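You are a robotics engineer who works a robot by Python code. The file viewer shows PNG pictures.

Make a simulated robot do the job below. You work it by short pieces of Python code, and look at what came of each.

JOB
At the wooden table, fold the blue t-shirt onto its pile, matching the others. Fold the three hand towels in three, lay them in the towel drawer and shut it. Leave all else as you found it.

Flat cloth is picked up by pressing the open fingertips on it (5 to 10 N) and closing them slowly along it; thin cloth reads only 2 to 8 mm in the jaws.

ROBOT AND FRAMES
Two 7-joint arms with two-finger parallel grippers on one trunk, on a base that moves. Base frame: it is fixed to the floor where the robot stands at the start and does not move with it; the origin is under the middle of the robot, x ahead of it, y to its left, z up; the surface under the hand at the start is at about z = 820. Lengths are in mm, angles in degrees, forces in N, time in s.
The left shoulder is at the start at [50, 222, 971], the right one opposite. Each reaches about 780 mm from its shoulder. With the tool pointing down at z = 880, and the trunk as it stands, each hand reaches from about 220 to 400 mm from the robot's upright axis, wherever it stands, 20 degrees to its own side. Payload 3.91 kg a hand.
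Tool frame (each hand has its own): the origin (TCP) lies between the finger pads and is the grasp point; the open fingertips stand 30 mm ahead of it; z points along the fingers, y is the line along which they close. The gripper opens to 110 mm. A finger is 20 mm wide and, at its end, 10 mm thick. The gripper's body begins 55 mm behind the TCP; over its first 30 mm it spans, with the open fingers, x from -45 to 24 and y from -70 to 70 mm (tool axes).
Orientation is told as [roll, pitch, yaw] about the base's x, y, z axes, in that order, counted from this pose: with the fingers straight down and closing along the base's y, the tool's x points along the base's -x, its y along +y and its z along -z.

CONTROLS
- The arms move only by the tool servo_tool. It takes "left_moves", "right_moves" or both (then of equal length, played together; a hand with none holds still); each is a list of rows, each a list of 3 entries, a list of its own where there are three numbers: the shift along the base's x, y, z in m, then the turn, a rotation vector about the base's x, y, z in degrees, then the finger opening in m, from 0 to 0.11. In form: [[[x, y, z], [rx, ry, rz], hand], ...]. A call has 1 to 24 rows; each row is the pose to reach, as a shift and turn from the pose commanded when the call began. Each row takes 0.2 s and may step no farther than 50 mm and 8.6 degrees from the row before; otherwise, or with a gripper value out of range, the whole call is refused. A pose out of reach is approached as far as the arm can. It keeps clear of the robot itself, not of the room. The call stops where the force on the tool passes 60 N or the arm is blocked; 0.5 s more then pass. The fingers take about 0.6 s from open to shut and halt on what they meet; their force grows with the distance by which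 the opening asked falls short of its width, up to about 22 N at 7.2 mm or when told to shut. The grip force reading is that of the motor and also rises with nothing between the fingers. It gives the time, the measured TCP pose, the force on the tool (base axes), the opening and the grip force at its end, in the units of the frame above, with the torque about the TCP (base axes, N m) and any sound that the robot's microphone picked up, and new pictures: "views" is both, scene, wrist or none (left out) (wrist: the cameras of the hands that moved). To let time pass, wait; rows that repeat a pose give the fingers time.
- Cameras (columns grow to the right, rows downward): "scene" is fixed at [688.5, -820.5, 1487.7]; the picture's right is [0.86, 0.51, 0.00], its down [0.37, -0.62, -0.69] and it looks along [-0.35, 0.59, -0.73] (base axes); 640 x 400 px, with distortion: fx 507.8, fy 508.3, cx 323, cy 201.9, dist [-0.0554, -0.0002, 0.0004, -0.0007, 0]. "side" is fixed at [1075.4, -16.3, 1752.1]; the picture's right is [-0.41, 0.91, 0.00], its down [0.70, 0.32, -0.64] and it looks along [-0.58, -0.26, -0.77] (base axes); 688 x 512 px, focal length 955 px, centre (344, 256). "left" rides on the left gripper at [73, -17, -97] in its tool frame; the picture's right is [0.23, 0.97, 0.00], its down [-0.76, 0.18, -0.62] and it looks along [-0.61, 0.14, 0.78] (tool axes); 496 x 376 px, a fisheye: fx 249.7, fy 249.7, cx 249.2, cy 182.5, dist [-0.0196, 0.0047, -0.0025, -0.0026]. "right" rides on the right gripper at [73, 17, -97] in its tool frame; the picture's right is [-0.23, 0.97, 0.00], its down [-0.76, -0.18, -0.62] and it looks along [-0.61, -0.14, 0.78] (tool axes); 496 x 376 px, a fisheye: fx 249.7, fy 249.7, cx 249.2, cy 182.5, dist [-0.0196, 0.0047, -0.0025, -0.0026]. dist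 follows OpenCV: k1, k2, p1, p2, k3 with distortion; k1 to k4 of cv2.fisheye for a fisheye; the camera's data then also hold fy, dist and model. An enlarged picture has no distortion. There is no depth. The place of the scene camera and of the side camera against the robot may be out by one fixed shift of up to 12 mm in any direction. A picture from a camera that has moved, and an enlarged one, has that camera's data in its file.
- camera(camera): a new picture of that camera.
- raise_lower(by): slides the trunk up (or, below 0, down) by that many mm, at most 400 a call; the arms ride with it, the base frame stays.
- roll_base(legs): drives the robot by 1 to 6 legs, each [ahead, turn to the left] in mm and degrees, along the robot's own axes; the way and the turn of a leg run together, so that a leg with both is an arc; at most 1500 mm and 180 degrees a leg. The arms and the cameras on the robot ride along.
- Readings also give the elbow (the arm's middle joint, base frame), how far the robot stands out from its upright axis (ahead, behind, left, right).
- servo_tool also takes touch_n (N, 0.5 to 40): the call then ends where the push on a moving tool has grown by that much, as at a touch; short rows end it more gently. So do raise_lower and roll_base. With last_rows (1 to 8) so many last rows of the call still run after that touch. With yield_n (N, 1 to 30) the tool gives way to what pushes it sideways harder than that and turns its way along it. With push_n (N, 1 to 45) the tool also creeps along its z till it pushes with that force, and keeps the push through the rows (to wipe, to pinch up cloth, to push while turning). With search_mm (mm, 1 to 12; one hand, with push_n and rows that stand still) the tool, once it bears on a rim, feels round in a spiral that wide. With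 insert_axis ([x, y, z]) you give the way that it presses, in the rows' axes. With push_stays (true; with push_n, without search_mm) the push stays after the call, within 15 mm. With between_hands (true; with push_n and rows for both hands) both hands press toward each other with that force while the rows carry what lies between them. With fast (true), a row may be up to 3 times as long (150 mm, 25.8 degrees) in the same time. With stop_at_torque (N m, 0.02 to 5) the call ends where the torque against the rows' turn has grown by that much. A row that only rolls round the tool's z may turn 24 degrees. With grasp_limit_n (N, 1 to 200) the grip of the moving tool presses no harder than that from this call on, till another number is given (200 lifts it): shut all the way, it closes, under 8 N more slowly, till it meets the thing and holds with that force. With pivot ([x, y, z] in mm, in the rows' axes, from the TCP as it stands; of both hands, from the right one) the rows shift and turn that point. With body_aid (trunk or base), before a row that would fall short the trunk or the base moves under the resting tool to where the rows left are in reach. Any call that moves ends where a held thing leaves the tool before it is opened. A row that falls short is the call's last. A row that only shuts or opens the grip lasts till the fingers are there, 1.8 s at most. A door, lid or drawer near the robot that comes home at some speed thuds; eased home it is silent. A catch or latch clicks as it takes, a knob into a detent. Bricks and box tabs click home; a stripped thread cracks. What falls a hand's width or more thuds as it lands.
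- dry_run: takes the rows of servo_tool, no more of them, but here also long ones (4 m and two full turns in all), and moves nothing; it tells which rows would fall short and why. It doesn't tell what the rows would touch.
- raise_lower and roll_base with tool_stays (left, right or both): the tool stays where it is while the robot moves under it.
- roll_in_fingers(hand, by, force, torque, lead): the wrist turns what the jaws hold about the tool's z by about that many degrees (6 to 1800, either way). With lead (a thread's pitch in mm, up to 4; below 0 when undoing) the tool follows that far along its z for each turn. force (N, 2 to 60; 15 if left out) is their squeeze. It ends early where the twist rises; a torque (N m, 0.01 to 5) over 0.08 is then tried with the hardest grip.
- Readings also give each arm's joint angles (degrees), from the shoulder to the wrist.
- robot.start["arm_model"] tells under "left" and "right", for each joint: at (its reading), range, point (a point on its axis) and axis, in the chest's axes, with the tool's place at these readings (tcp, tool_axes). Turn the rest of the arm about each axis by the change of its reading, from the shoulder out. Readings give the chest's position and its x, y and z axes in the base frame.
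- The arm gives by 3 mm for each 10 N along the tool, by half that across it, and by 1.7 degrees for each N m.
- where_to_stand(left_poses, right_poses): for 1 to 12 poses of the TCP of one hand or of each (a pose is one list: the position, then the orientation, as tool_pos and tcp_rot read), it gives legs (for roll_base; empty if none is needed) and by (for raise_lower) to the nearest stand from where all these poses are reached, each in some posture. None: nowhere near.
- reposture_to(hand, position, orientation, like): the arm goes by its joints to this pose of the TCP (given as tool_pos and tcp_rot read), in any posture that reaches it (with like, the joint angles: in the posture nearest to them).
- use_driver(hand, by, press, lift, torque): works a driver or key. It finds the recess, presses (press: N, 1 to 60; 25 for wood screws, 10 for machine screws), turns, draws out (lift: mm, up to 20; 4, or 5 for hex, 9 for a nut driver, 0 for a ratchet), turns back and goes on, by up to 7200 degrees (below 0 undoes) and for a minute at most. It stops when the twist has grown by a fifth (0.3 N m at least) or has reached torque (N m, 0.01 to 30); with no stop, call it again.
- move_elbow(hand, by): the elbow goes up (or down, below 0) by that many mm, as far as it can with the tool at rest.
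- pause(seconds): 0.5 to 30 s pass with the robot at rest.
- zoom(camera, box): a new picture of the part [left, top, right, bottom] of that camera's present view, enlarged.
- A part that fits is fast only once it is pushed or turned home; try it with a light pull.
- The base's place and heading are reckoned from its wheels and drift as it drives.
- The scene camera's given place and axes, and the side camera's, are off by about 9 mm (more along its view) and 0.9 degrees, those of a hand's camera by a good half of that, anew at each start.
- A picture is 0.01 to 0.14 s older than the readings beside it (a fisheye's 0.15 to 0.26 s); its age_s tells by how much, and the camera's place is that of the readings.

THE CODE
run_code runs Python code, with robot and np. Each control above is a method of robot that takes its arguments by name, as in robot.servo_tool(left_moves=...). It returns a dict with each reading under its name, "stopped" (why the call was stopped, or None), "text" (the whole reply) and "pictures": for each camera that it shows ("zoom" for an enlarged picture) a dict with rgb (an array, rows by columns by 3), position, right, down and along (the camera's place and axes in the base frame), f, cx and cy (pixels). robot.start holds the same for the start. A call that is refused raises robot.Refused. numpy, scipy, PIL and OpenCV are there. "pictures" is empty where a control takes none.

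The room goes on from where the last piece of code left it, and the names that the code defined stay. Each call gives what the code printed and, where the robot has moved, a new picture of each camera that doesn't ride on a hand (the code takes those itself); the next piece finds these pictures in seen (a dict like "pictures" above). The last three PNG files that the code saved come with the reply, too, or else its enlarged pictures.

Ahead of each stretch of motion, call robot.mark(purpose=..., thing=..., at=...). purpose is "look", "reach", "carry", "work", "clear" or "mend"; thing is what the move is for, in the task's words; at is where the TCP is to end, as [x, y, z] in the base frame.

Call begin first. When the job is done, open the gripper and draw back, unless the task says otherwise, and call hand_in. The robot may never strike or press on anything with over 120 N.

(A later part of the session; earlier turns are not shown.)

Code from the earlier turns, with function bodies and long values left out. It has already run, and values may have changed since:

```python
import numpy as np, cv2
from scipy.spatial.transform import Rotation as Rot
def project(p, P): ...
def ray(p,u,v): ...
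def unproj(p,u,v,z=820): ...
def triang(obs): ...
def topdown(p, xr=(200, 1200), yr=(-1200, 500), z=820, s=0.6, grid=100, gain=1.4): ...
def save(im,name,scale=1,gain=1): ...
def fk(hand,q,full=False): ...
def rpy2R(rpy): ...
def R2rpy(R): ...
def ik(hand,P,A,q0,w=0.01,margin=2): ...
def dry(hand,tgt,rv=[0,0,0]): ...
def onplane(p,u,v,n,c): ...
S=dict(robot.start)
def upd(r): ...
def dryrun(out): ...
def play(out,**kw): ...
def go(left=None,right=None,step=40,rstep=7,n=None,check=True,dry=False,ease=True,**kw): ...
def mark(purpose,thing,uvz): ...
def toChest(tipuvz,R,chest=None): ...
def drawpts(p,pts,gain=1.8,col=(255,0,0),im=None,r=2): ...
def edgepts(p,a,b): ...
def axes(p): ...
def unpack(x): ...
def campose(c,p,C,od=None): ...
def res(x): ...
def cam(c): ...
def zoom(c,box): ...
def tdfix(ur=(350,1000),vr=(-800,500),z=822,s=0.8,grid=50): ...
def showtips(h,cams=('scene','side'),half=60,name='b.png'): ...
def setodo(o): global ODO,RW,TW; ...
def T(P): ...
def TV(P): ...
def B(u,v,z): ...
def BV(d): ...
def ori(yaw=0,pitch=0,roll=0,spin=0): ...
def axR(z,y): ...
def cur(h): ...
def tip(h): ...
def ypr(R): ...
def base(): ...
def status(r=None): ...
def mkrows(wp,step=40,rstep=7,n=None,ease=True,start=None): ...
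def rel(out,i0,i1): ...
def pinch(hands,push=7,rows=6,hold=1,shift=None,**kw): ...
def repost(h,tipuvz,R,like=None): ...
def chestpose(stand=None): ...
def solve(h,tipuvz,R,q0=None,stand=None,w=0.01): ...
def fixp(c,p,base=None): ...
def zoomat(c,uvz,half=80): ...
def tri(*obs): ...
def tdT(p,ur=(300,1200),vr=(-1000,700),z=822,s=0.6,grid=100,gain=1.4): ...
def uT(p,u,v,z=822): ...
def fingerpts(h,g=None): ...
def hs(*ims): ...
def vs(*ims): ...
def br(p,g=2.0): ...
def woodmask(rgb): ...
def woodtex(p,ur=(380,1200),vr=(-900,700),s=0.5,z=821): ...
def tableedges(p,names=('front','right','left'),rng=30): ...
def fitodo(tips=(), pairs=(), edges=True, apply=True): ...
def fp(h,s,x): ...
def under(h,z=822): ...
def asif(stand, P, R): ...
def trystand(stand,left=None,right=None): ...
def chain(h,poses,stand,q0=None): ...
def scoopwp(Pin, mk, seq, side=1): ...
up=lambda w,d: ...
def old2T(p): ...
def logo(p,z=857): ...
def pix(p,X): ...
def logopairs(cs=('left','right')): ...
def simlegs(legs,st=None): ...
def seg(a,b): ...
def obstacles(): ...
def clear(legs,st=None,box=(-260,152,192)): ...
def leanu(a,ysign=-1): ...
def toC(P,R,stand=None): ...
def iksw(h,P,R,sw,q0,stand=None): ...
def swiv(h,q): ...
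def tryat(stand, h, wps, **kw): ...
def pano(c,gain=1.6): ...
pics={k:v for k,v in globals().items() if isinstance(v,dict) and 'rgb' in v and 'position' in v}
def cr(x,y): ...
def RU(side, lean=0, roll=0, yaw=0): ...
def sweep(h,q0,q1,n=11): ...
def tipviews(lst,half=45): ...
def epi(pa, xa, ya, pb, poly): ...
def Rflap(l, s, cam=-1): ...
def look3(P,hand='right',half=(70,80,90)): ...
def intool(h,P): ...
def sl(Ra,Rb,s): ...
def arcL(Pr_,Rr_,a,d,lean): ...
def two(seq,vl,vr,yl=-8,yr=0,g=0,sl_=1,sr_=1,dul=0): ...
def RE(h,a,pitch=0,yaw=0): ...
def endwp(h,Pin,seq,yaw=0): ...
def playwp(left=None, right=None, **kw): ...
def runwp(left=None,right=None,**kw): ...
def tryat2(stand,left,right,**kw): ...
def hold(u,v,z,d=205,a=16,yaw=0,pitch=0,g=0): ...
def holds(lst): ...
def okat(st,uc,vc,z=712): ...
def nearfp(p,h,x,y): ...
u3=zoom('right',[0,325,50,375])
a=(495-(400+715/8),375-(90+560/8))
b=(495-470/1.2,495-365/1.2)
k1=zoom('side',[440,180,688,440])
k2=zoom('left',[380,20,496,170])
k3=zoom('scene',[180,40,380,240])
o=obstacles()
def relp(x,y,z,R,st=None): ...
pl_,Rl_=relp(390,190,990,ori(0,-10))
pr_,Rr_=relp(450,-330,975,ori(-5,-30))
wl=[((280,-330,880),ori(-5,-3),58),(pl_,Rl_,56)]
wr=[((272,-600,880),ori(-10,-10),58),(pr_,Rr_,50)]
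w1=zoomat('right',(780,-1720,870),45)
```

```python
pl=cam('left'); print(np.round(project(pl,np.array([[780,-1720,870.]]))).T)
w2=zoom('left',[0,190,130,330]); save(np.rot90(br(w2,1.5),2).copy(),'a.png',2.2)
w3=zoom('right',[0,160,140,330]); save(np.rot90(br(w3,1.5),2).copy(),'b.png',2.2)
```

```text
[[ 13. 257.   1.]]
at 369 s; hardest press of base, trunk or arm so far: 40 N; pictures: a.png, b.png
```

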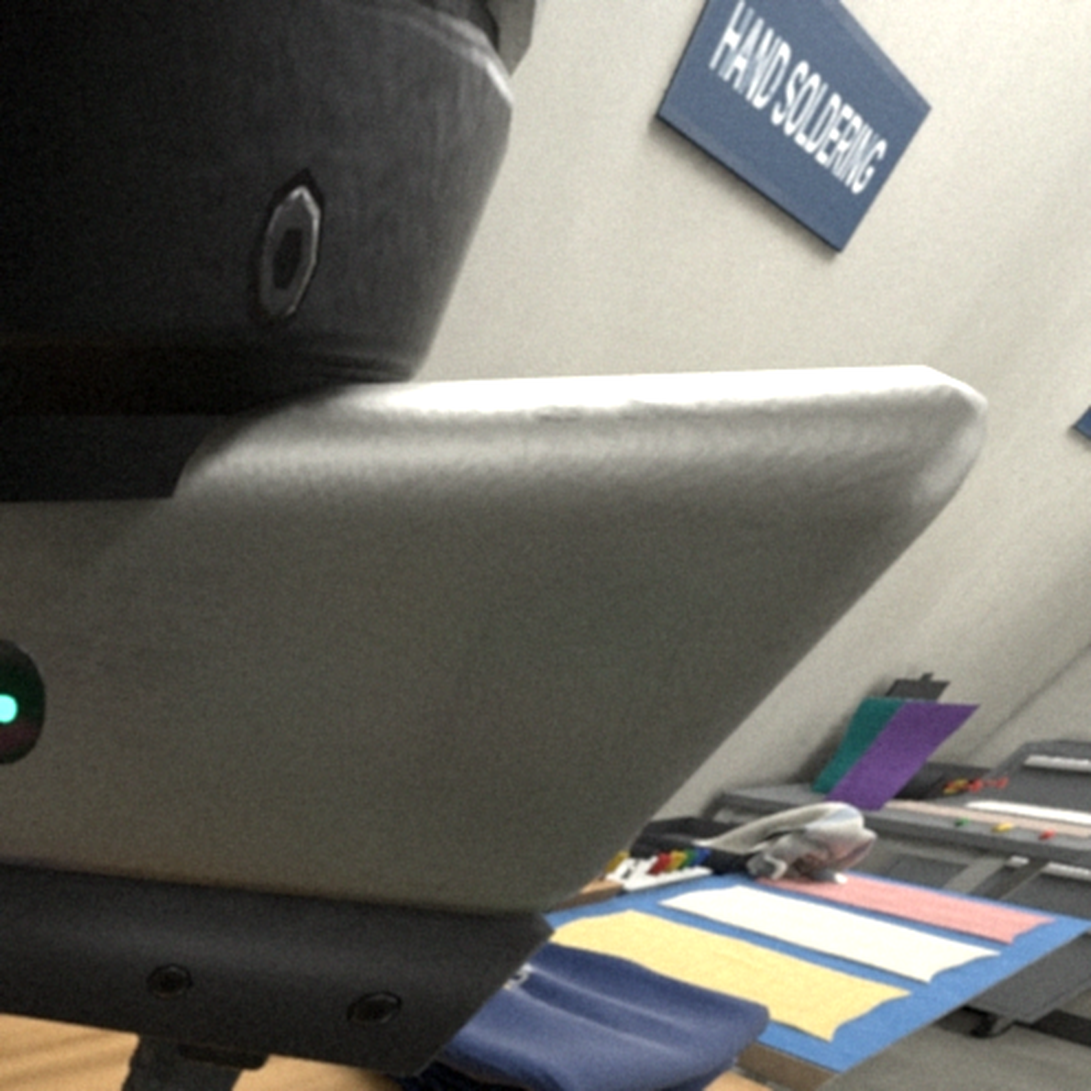

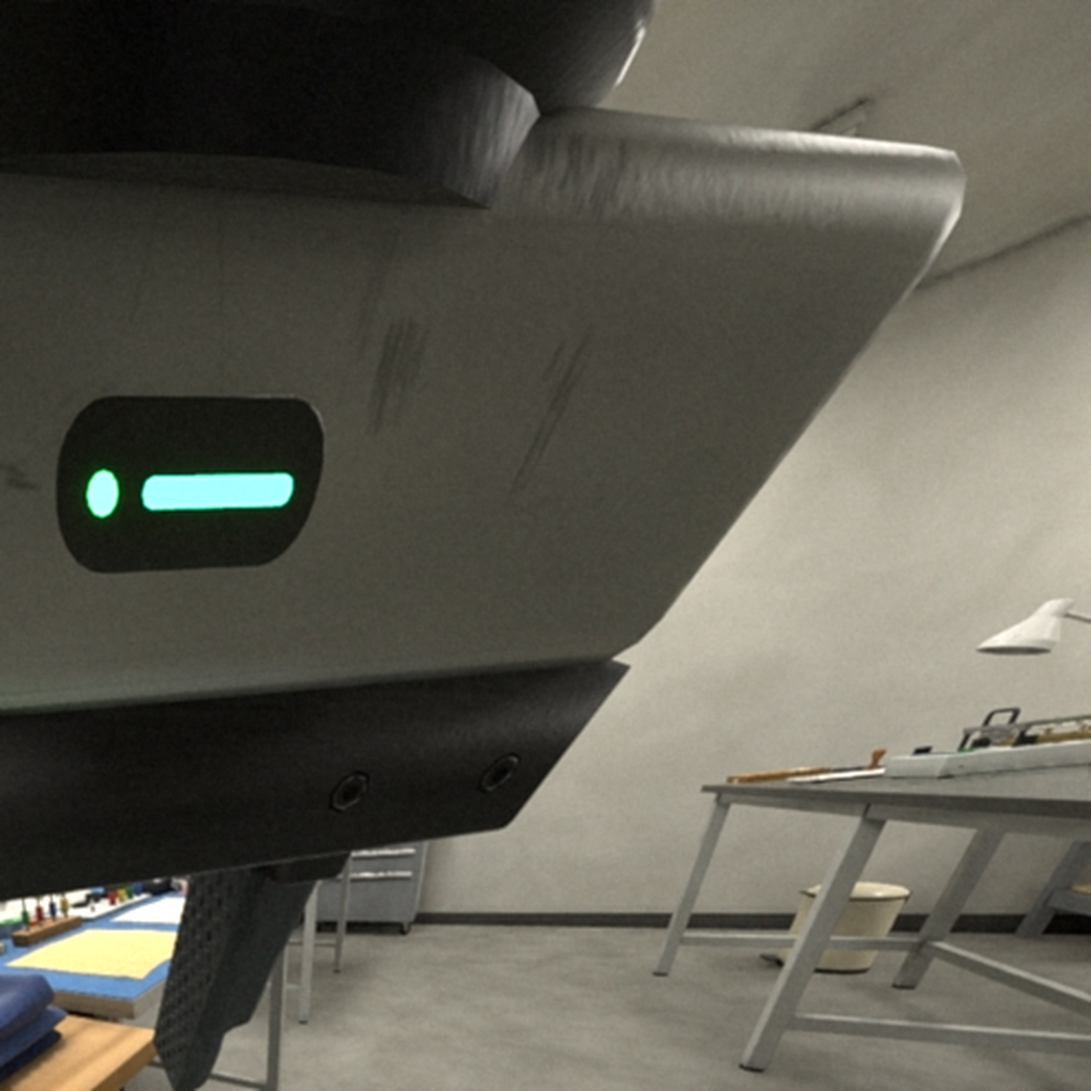

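```python
w4=zoom('left',[0,240,32,272]); print(w4['f']); save(np.rot90(br(w4,1.5),2).copy(),'a.png',2.2)
```

```text
912.5
at 369 s; hardest press of base, trunk or arm so far: 40 N; pictures: a.png
```

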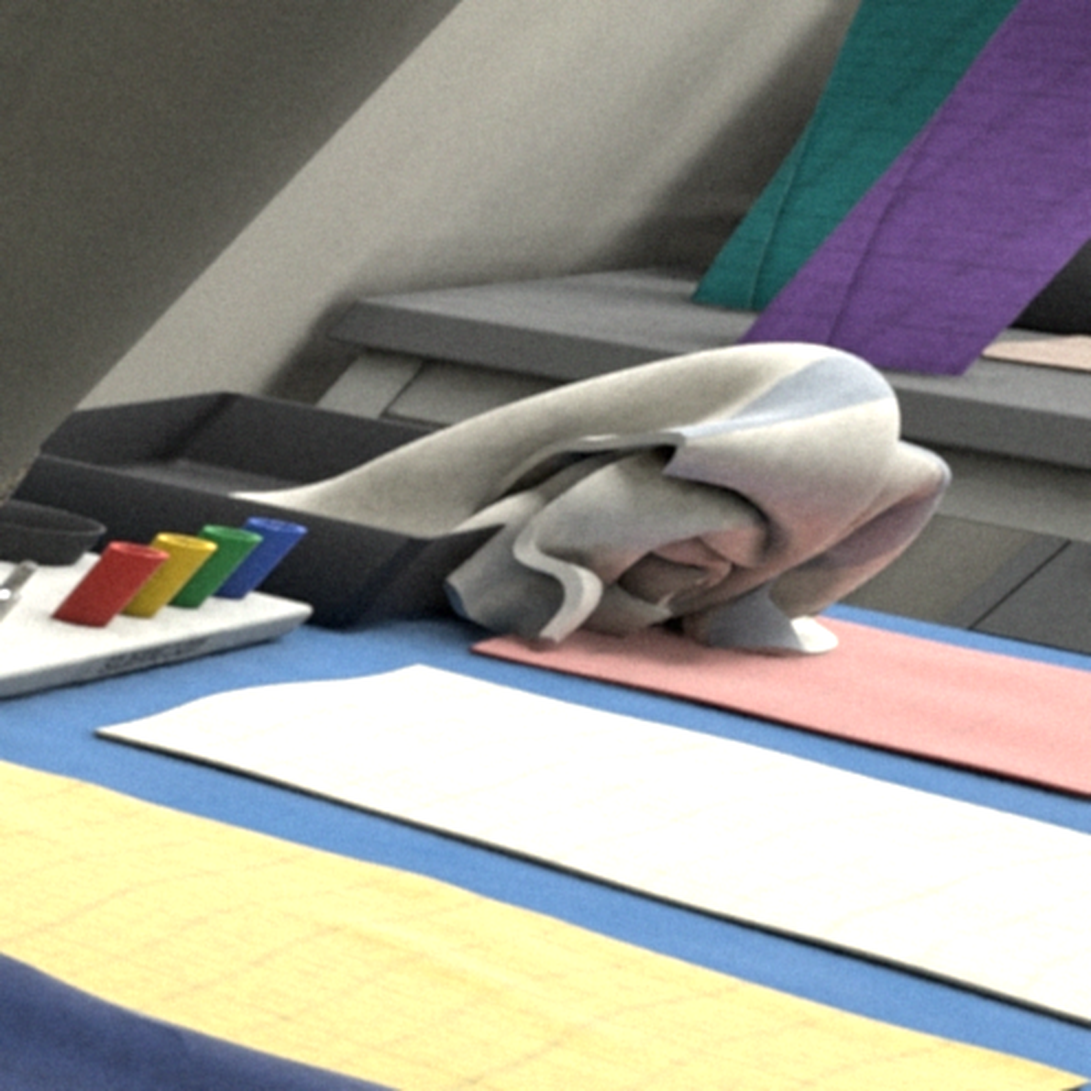

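```python
legs=[[125,36],[78,0]]
clear(legs)
mark('reach','yellow hand towel',(760,-400,975))
upd(robot.roll_base(legs=legs)); status(); print(S.get('stopped'))
tv,ims=tipviews([('left','side'),('left','scene'),('right','side')],half=50)
save(hs(ims[0],ims[2]),'a.png',1.2); save(ims[1],'b.png',1.4)
y1=zoomat('right',(960,-620,840),90); save(np.rot90(br(y1,1.6),2).copy(),'c.png',2.2)
```

```text
end [272.9 -15.5  -0.4] {'handle': (219, 224, 224), 'drawer': (15, 0, 26), 'rail': (151, 38, 38), 'green': (-4, 19, 147), 'blue': (743, 670, 671), 'legR': (668, 590, 591)}
left tip [662.3 169.5 989.2] ypr [-0.5 -9.9 -0.1] F [-1.3 -0.7 -1.7] open 56.2 gf 0.1 q [ 107   51  -78  117  102 -103   68] elb [ 520.  424. 1116.]
right tip [ 715.7 -350.4  974.5] ypr [ -5.6 -30.2   0.3] F [-0.8 -0.9 -0.9] open 50.3 gf 0.0 q [107  77 -86 120  82 -86  48] elb [ 397. -522. 1081.]
t 371.9 base [271.6 -12.3  -0.7] chest z 1053.4
None
at 372 s; hardest press of base, trunk or arm so far: 40 N; pictures: scene, side, a.png, b.png, c.png
```

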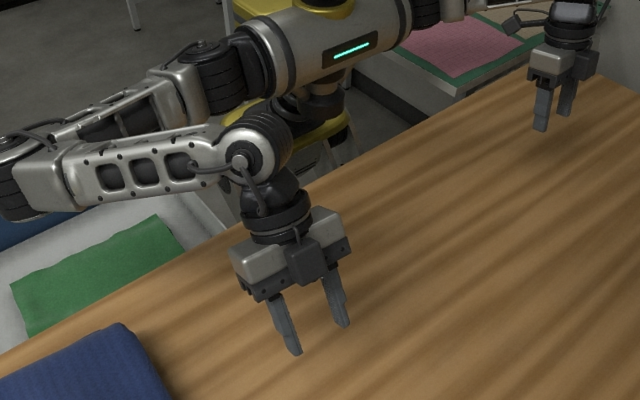

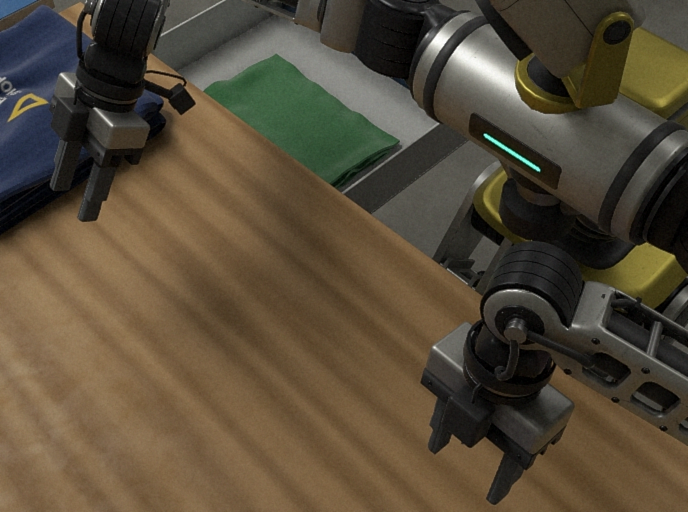

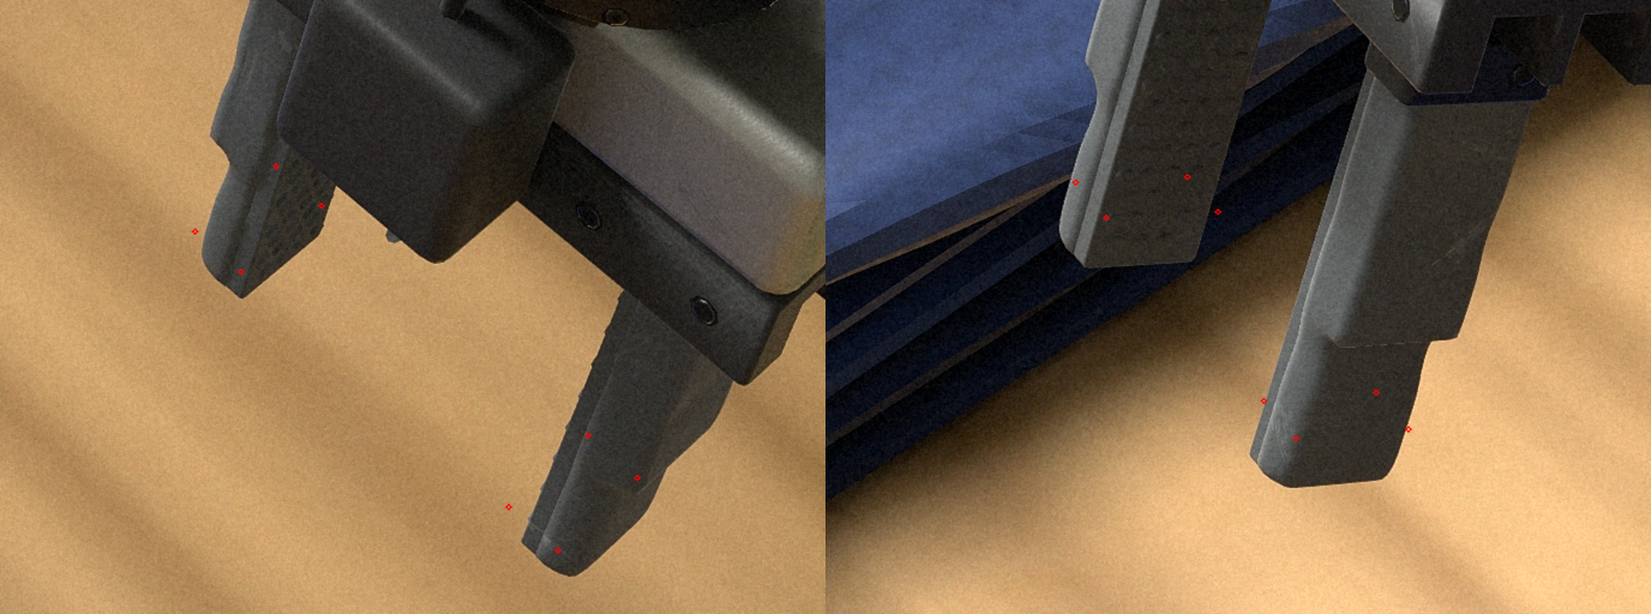

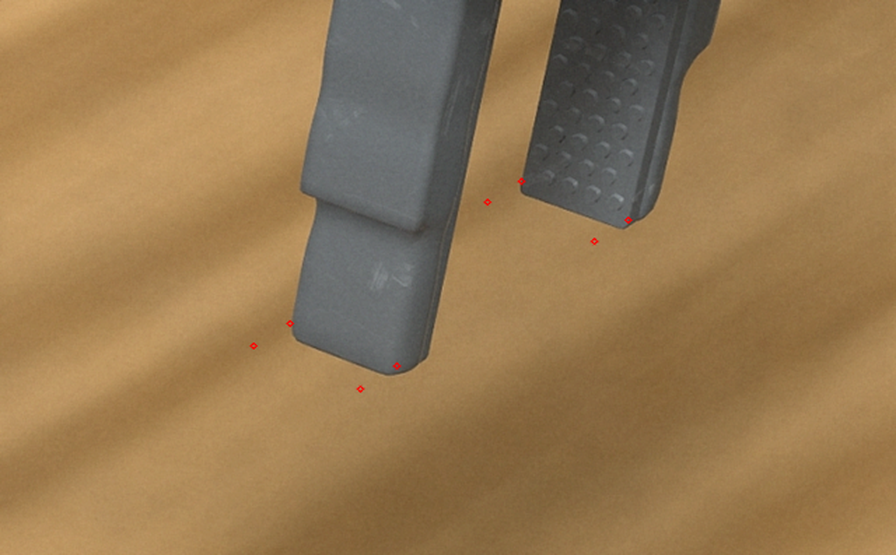

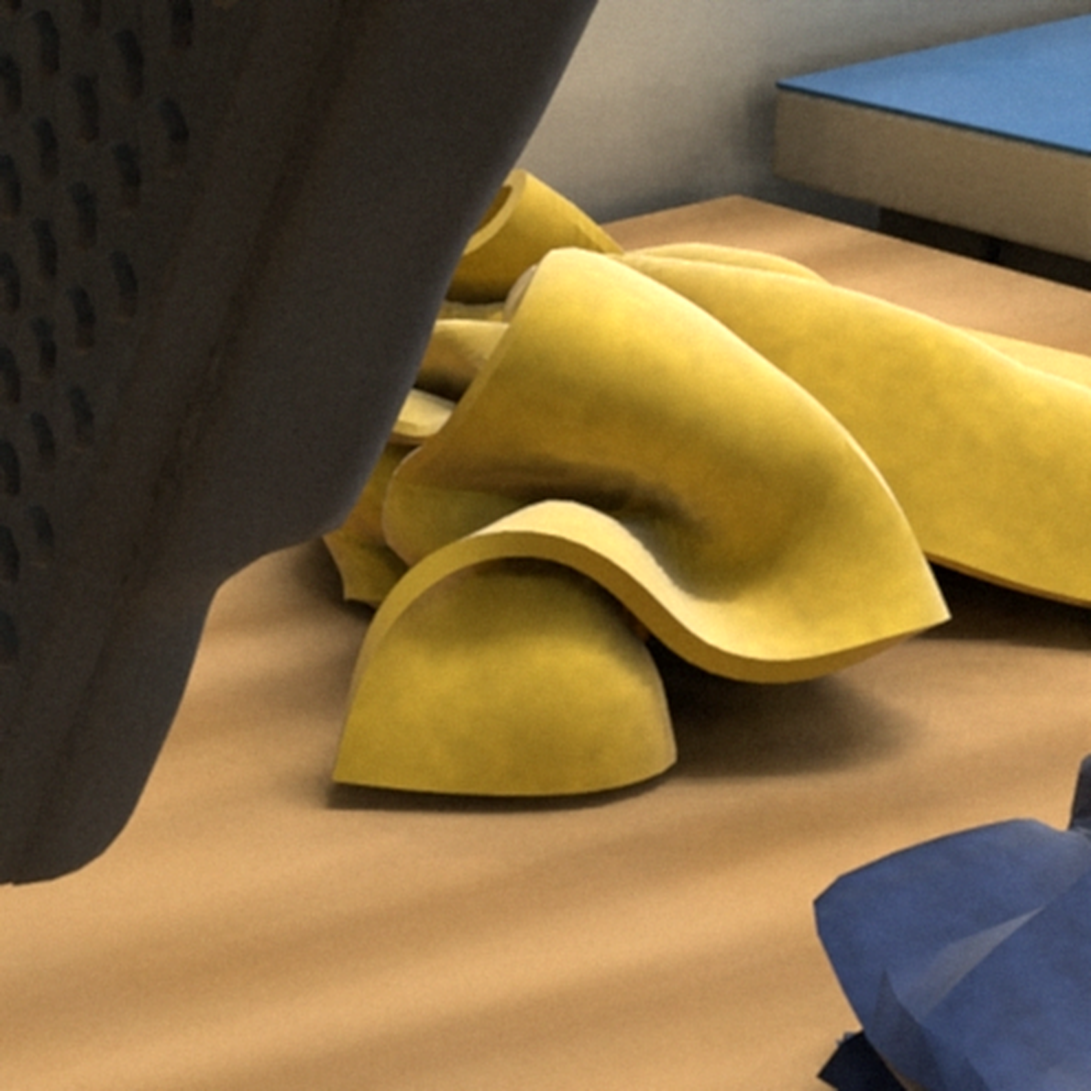

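```python
def TP(p,h,k,pred,obs,off=0): return (p,nearfp(p,h,(pred[0]-off)/k,pred[1]/k),(obs[0]-off)/k,obs[1]/k)
tp=[TP(tv[0],'left',1.2,(241,272),(241,297)),TP(tv[0],'left',1.2,(321,206),(322,233)),TP(tv[0],'left',1.2,(509,507),(521,541)),
    TP(tv[2],'right',1.2,(1106,218),(1088,267),825.6),TP(tv[2],'right',1.2,(1218,212),(1195,262),825.6),TP(tv[2],'right',1.2,(1264,401),(1250,455),825.6),
    TP(tv[1],'left',1.4,(487,202),(521,192)),TP(tv[1],'left',1.4,(594,241),(625,229))]
fitodo(tips=tp,edges=True); print(base())
y1=zoomat('right',(940,-590,840),70); im=np.rot90(br(y1,1.6),2).copy()
save(hs(im,np.rot90(br(pics['yc'],1.6),2).copy()),'a.png',1.8)
yl=zoom('left',[0,150,60,230]); save(np.rot90(br(yl,1.6),2).copy(),'b.png',2)
```

```text
edges [('left', 'left', 17)] corr [4.7 1.6 0.6] rms 0.43
[276.3 -10.7  -0.1]
at 372 s; hardest press of base, trunk or arm so far: 40 N; pictures: a.png, b.png
```

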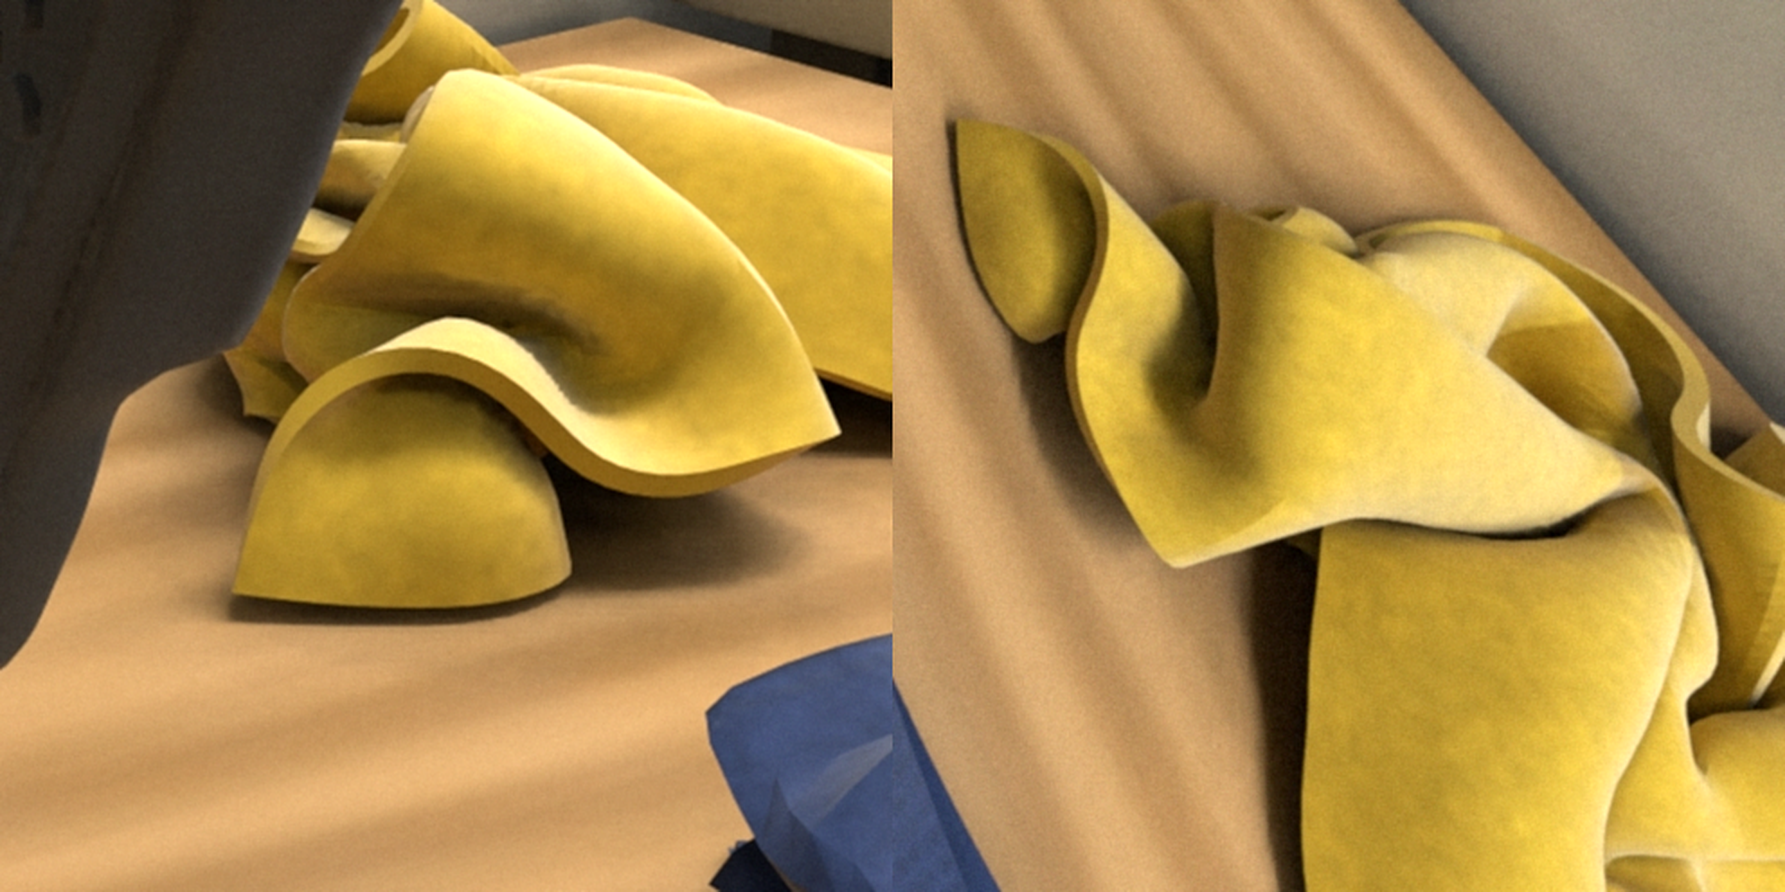

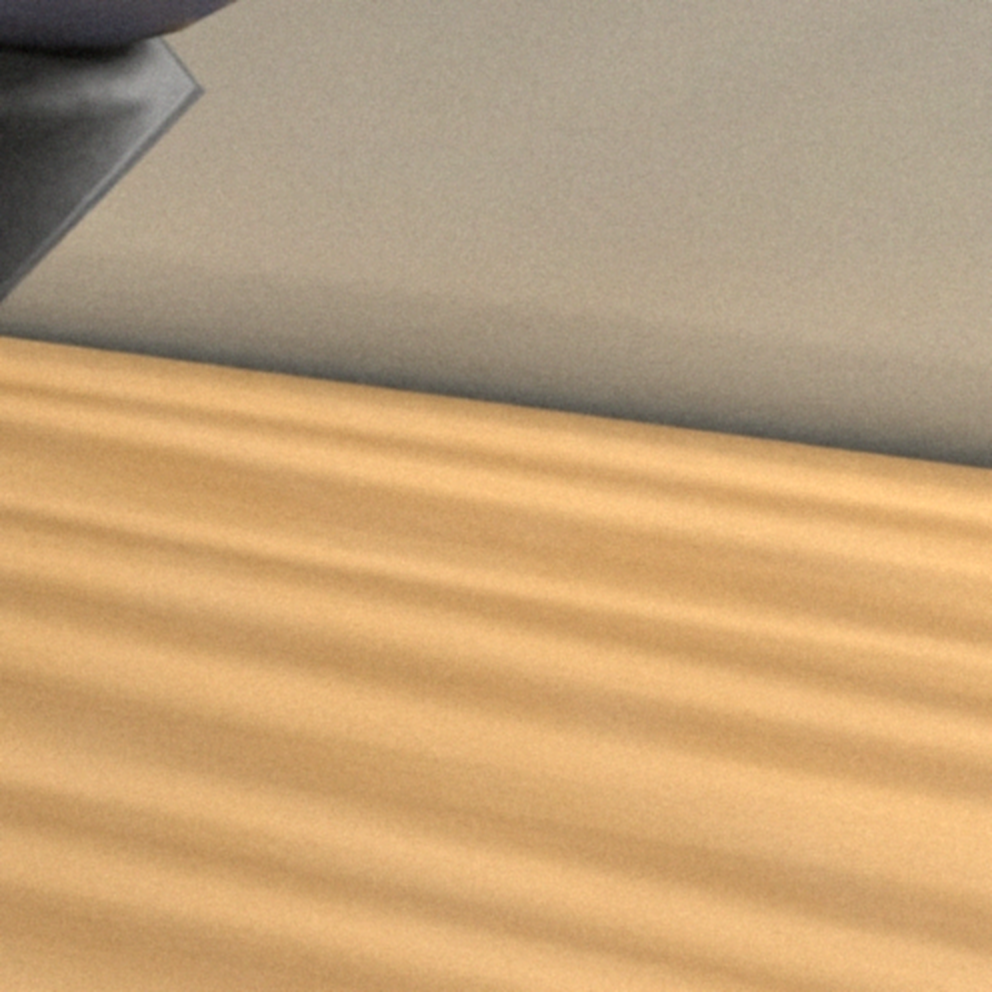

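```python
import inspect
status()
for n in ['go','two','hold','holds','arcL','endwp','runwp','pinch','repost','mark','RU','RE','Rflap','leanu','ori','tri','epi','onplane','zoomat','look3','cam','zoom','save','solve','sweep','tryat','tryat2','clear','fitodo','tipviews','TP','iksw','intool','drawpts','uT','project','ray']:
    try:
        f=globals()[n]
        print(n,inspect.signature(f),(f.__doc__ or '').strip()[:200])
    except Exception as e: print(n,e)
```

```text
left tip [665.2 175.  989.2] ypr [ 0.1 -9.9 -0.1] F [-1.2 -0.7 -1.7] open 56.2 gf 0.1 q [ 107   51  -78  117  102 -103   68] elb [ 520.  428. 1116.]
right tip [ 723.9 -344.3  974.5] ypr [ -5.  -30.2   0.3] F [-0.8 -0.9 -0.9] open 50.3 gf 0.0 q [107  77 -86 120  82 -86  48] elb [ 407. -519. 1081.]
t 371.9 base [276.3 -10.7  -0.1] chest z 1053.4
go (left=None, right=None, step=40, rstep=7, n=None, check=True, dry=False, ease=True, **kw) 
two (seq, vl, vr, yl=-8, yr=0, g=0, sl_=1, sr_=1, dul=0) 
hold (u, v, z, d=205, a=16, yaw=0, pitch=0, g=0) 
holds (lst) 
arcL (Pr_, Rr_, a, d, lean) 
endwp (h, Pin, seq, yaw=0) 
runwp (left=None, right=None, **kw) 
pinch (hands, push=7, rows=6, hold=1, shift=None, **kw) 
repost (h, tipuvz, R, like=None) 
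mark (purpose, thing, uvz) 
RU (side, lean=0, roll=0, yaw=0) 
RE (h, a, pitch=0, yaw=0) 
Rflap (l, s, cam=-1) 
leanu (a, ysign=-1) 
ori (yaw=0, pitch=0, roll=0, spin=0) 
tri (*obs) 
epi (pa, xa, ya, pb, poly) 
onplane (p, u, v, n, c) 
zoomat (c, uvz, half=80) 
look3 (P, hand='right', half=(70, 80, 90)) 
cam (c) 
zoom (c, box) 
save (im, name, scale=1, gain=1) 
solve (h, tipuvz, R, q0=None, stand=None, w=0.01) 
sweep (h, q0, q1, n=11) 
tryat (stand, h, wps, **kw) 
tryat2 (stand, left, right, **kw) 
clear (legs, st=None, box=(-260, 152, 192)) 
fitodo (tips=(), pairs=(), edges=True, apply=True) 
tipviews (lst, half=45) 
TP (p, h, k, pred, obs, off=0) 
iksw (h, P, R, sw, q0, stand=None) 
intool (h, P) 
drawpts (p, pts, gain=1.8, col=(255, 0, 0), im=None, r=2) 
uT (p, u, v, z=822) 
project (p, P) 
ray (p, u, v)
at 372 s; hardest press of base, trunk or arm so far: 40 N; pictures: none, as the robot has not moved
```

```python
ps=cam('scene'); pd=cam('side'); pr=cam('right')
save(ps,'a.png',2); save(pd,'b.png',1.6); save(pr,'c.png',2)
```

```text
Traceback (most recent call last):
  File "code184", line 2, in <module>
    save(ps,'a.png',2); save(pd,'b.png',1.6); save(pr,'c.png',2)
    ~~~~^^^^^^^^^^^^^^
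AttributeError: 'dict' object has no attribute 'astype'
at 372 s; hardest press of base, trunk or arm so far: 40 N; pictures: none, as the robot has not moved
```

```python
save(ps['rgb'],'a.png',2); save(pd['rgb'],'b.png',1.6); save(pr['rgb'],'c.png',2)
import dis
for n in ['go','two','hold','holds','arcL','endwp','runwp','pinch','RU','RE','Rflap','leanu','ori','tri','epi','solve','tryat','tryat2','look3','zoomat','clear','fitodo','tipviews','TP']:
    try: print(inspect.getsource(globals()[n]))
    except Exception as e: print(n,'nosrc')
```

```text
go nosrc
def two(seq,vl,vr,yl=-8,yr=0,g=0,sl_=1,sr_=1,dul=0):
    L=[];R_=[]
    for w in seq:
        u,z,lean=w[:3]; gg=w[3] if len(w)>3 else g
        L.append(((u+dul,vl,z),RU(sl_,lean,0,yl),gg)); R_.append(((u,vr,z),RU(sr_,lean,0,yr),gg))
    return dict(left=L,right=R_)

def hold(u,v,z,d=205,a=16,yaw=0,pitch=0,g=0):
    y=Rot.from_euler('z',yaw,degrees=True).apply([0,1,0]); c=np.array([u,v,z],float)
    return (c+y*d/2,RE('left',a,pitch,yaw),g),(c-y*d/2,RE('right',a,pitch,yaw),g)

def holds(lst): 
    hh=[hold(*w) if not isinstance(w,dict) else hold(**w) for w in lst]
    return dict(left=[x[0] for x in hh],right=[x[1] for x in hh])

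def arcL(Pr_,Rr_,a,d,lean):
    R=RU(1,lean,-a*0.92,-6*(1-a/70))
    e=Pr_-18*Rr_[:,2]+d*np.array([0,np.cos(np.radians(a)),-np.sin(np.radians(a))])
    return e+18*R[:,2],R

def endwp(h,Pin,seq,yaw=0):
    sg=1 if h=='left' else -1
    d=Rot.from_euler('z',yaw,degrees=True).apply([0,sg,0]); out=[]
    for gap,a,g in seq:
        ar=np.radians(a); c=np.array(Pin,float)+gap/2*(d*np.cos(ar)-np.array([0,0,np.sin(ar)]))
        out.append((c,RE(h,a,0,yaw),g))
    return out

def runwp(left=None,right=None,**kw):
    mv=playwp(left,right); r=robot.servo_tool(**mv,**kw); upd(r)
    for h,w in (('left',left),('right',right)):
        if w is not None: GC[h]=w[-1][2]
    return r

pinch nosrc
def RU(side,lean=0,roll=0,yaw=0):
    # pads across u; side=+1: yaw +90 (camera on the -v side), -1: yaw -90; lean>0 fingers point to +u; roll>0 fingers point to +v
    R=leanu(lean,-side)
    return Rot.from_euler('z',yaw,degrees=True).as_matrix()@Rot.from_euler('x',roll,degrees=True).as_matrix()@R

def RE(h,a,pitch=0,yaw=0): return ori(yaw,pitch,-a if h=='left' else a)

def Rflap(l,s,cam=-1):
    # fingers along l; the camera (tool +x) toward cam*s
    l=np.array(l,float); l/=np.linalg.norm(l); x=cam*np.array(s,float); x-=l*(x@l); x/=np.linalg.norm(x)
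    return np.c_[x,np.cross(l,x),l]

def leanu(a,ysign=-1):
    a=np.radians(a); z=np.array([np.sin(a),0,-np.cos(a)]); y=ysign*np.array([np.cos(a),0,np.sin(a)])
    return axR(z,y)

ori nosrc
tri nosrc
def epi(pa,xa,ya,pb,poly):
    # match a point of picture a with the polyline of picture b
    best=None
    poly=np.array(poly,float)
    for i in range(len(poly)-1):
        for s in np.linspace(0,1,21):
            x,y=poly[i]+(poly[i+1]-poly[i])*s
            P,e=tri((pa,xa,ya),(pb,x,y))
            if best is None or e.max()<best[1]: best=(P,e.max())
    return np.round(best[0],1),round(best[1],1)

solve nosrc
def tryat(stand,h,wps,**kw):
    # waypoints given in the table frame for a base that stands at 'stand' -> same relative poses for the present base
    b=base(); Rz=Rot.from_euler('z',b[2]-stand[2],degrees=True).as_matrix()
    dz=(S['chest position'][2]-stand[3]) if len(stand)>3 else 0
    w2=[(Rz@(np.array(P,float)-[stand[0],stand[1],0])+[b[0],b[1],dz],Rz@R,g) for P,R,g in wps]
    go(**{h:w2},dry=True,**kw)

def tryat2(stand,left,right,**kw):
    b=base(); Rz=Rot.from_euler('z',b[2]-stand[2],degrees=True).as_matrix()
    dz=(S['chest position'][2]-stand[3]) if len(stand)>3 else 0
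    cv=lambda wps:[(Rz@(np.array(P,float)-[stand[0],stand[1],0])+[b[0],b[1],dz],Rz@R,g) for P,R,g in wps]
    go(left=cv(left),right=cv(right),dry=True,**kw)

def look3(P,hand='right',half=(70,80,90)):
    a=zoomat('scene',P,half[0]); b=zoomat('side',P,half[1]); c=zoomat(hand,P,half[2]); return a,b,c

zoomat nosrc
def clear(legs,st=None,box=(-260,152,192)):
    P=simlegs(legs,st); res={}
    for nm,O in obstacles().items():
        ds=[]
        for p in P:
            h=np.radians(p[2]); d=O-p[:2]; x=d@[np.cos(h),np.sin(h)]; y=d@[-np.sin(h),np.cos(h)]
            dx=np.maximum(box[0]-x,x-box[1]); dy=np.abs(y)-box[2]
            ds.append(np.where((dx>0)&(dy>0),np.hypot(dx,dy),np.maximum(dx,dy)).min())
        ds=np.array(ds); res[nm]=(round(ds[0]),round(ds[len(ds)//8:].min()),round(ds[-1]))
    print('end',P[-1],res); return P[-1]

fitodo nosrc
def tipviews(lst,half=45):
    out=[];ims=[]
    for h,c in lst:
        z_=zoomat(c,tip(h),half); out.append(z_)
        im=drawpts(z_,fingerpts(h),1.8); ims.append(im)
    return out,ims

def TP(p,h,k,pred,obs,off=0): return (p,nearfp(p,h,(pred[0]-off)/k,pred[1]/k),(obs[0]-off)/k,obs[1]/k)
at 372 s; hardest press of base, trunk or arm so far: 40 N; pictures: a.png, b.png, c.png
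```

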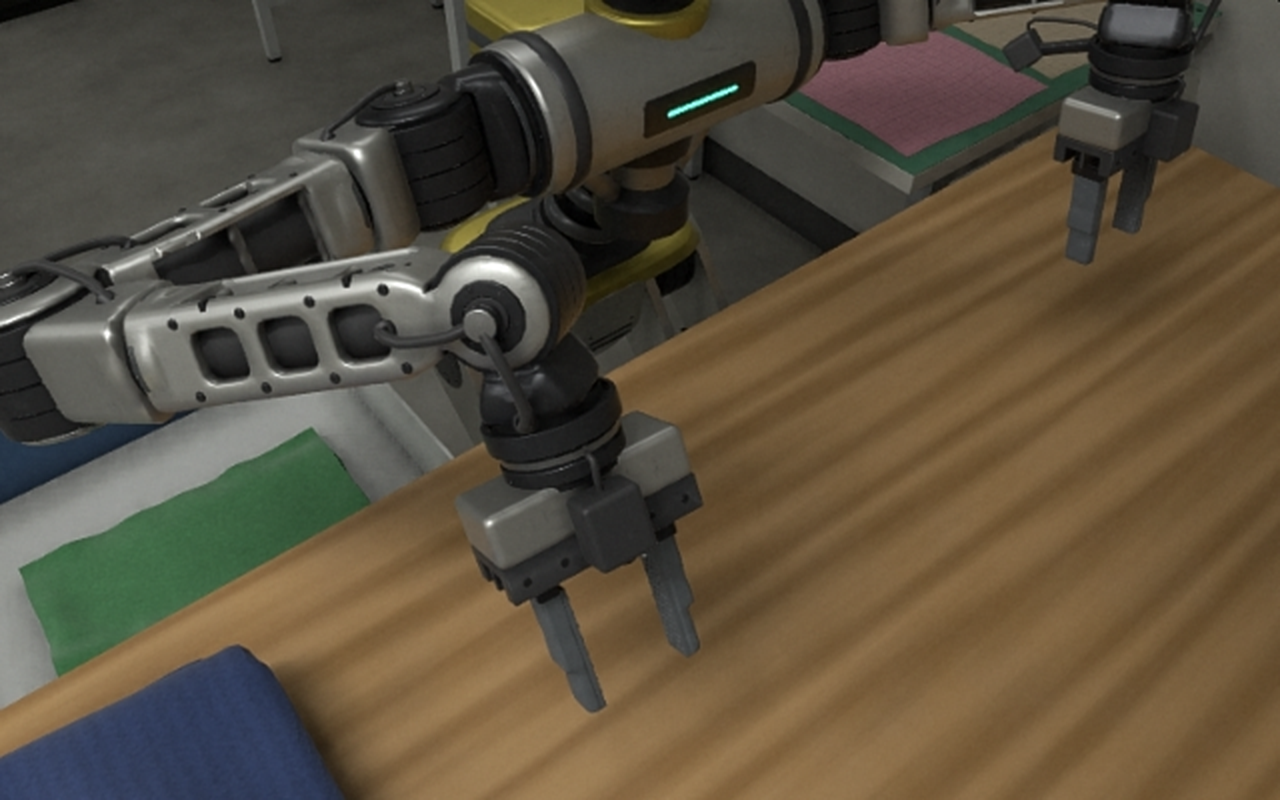

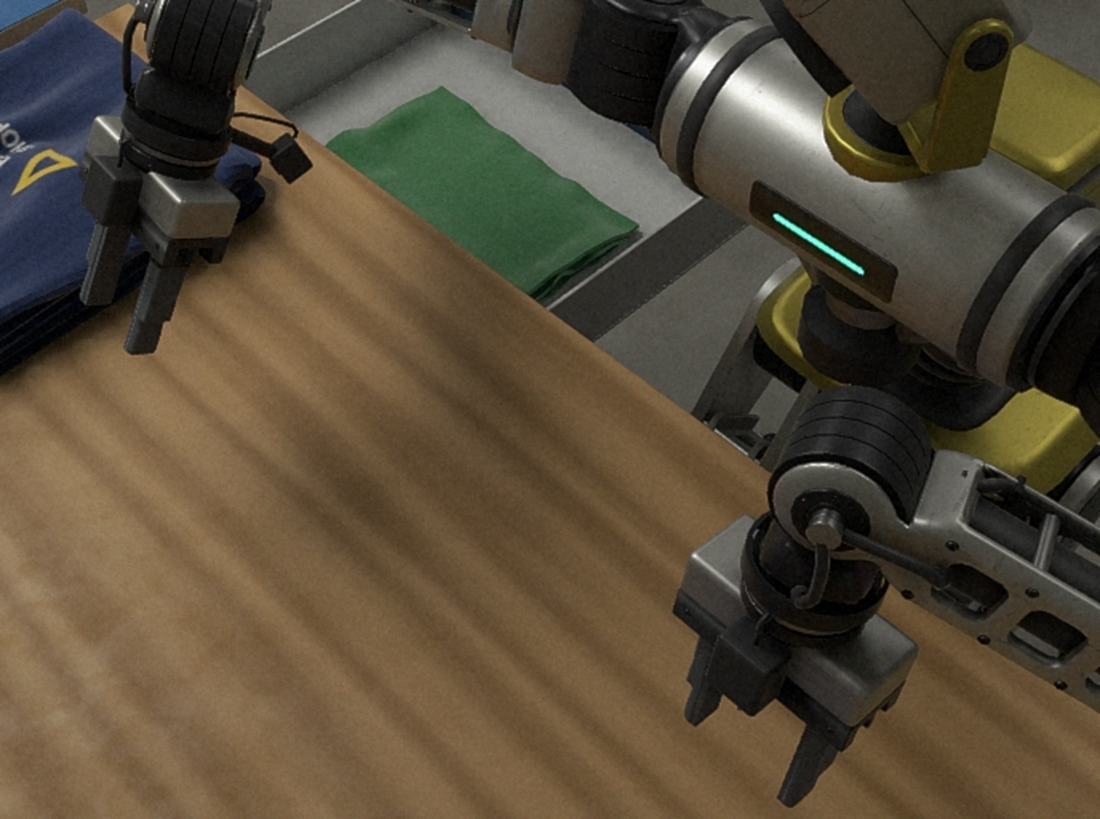

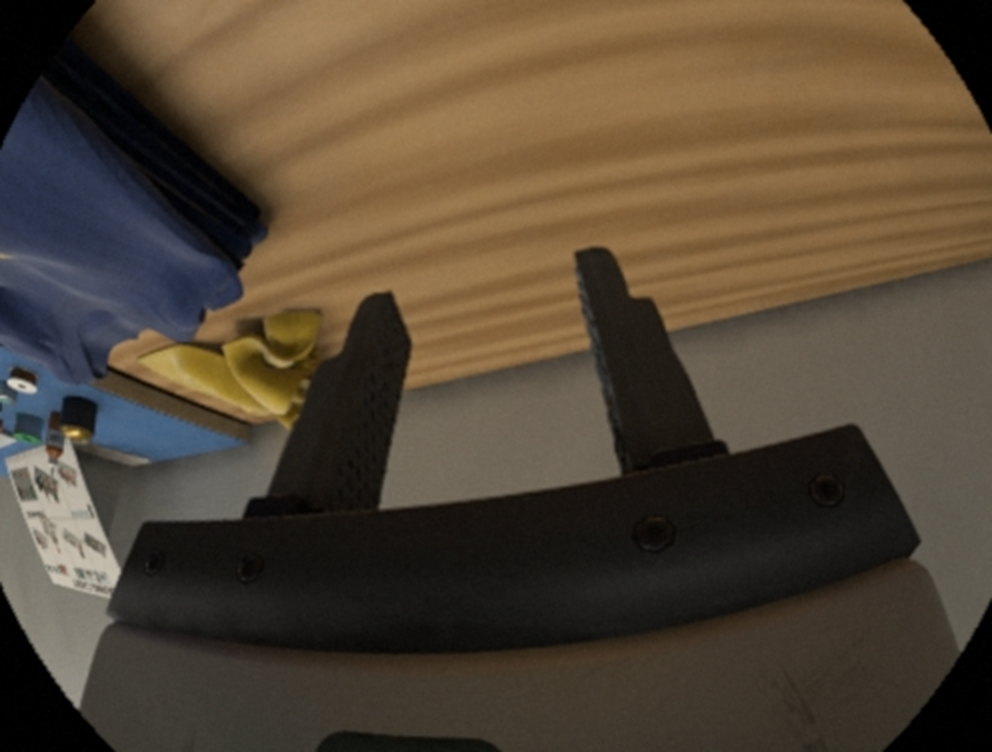

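```python
print(list(pics.keys()))
print(y1['rgb'].shape, pics['yc']['rgb'].shape)
def rot180(p,k,gain=1.6):
    im=np.clip(p['rgb'][::-1,::-1].astype(float)*gain,0,255).astype(np.uint8)
    import cv2
    return cv2.resize(im,None,fx=k,fy=k,interpolation=cv2.INTER_CUBIC)
save(rot180(y1,1.8),'a.png'); save(rot180(pics['yc'],1.8),'b.png')
print(y1['position'],pics['yc']['position'])
```

```text
['p', 'b', 'z1', 'z2', 'z3', 'pl', 'pr', 'za', 'zb', 'zc', 'zd', 'ze', 'zf', 'zg', 'zh', 'c', 'sd', 'sc', 'rr', 'pl0', 'pr0', 'd', 'zs', 'a2', 'b2', 'prT', 'sd_', 'ya', 'yb', 'pR', 'pt', 'yc', 'yd', 'pS', 'pSl', 'ga', 'gb', 'ps', 'pd', 'zz', 'gc', 'y2', 'g2']
(496, 496, 3) (496, 496, 3)
[ 604.9 -316.1 1043.1] [ 678.1 -561.7 1129.3]
at 372 s; hardest press of base, trunk or arm so far: 40 N; pictures: a.png, b.png
```

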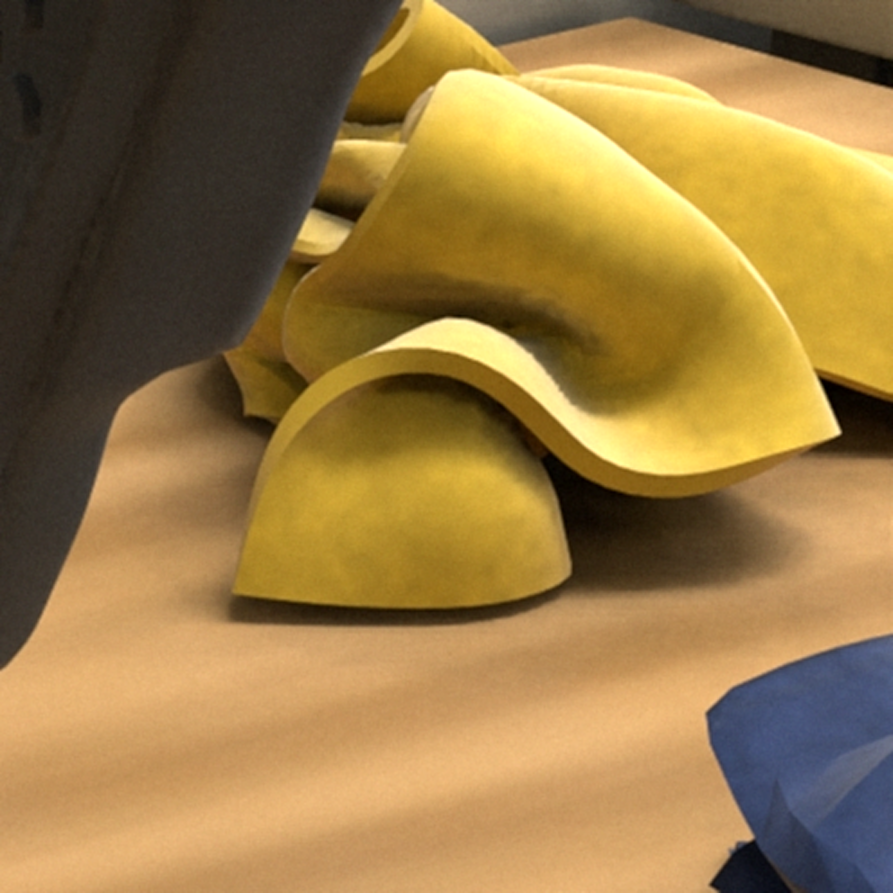

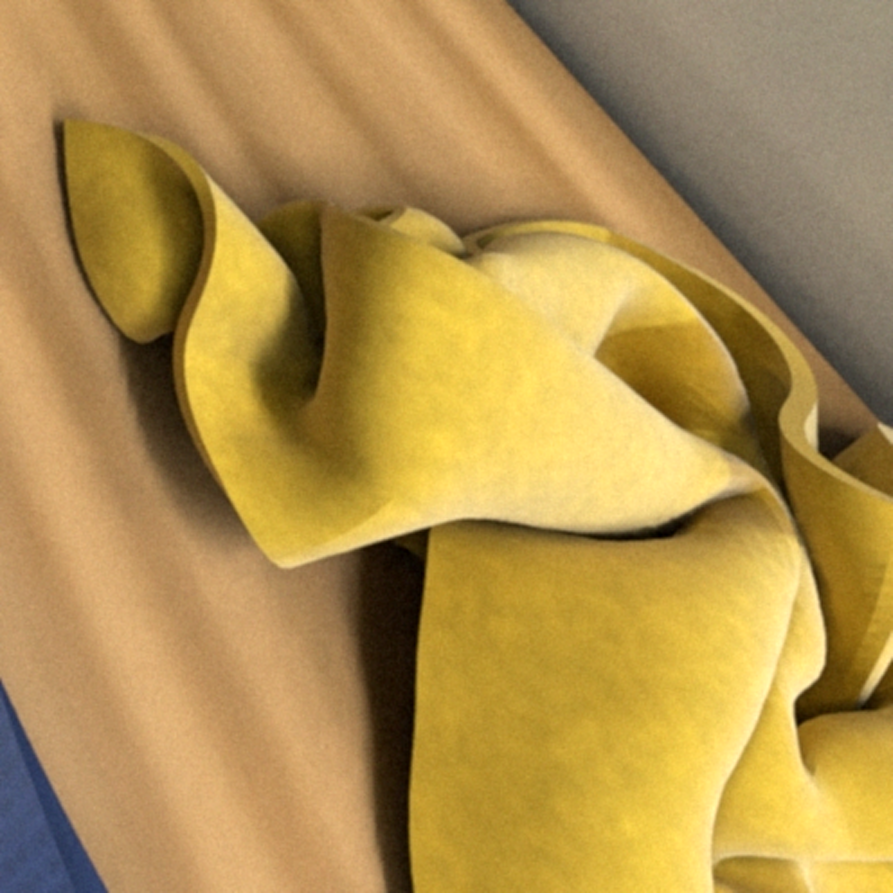

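```python
def ur(x,y,k=1.8,N=496): return (N-1-((x+0.5)/k-0.5), N-1-((y+0.5)/k-0.5))
yc=pics['yc']
def t2(a,b): 
    P,e=tri((y1,)+ur(*a),(yc,)+ur(*b)); return np.round(P,1),np.round(e,1)
print('D',t2((233,594),(65,121)))
print('tip',t2((840,433),(281,567)))
e1=[ur(*p) for p in [(65,121),(110,125),(150,136),(185,160),(205,195),(208,240),(196,290),(180,335),(180,380),(200,450),(235,510),(281,567)]]
for p in [(245,540),(258,485),(285,425),(330,385),(380,362),(425,360),(480,378),(540,430),(600,478),(680,488),(760,470)]:
    print('e1',p,epi(y1,*ur(*p),yc,e1))
e2=[ur(*p) for p in [(65,121),(65,180),(75,240),(95,290),(120,330),(145,342),(170,333)]]
for p in [(300,603),(380,608),(460,606),(530,594),(570,572)]:
    print('e2',p,epi(y1,*ur(*p),yc,e2), np.round(uT(y1,*ur(*p),823)))
print(np.round(uT(y1,*ur(233,594),823)),np.round(uT(yc,*ur(65,121),823)))
```

```text
D (array([ 927.7, -548.1,  824.9]), array([1.3, 1.3]))
tip (array([ 903.1, -648.5,  841.4]), array([0.5, 0.5]))
e1 (245, 540) (array([ 933.8, -553.6,  832.2]), np.float64(0.1))
e1 (258, 485) (array([ 939. , -559.6,  839.3]), np.float64(0.0))
e1 (285, 425) (array([ 940.1, -566.9,  847.7]), np.float64(1.2))
e1 (330, 385) (array([ 930.8, -568.4,  858.8]), np.float64(0.9))
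e1 (380, 362) (array([ 909.9, -560.7,  873.3]), np.float64(0.0))
e1 (425, 360) (array([ 893.6, -555.6,  880.9]), np.float64(0.0))
e1 (480, 378) (array([ 876.9, -551.3,  885.2]), np.float64(0.1))
e1 (540, 430) (array([ 914.4, -596.6,  850.6]), np.float64(0.0))
e1 (600, 478) (array([ 909.5, -605. ,  841.5]), np.float64(0.1))
e1 (680, 488) (array([ 903.1, -615.3,  839.8]), np.float64(0.0))
e1 (760, 470) (array([ 896. , -624.2,  843.8]), np.float64(0.0))
e2 (300, 603) (array([ 920.3, -554.6,  826.1]), np.float64(0.2)) [ 925. -558.  823.]
e2 (380, 608) (array([ 913. , -565.1,  825.6]), np.float64(0.1)) [ 917. -568.  823.]
e2 (460, 606) (array([ 906.9, -575.9,  826.1]), np.float64(0.0)) [ 911. -580.  823.]
e2 (530, 594) (array([ 903.8, -587. ,  826.9]), np.float64(0.0)) [ 909. -592.  823.]
e2 (570, 572) (array([ 900.2, -591.5,  831.6]), np.float64(0.0)) [ 912. -603.  823.]
[ 933. -550.  823.] [ 928. -549.  823.]
at 372 s; hardest press of base, trunk or arm so far: 40 N; pictures: none, as the robot has not moved
```

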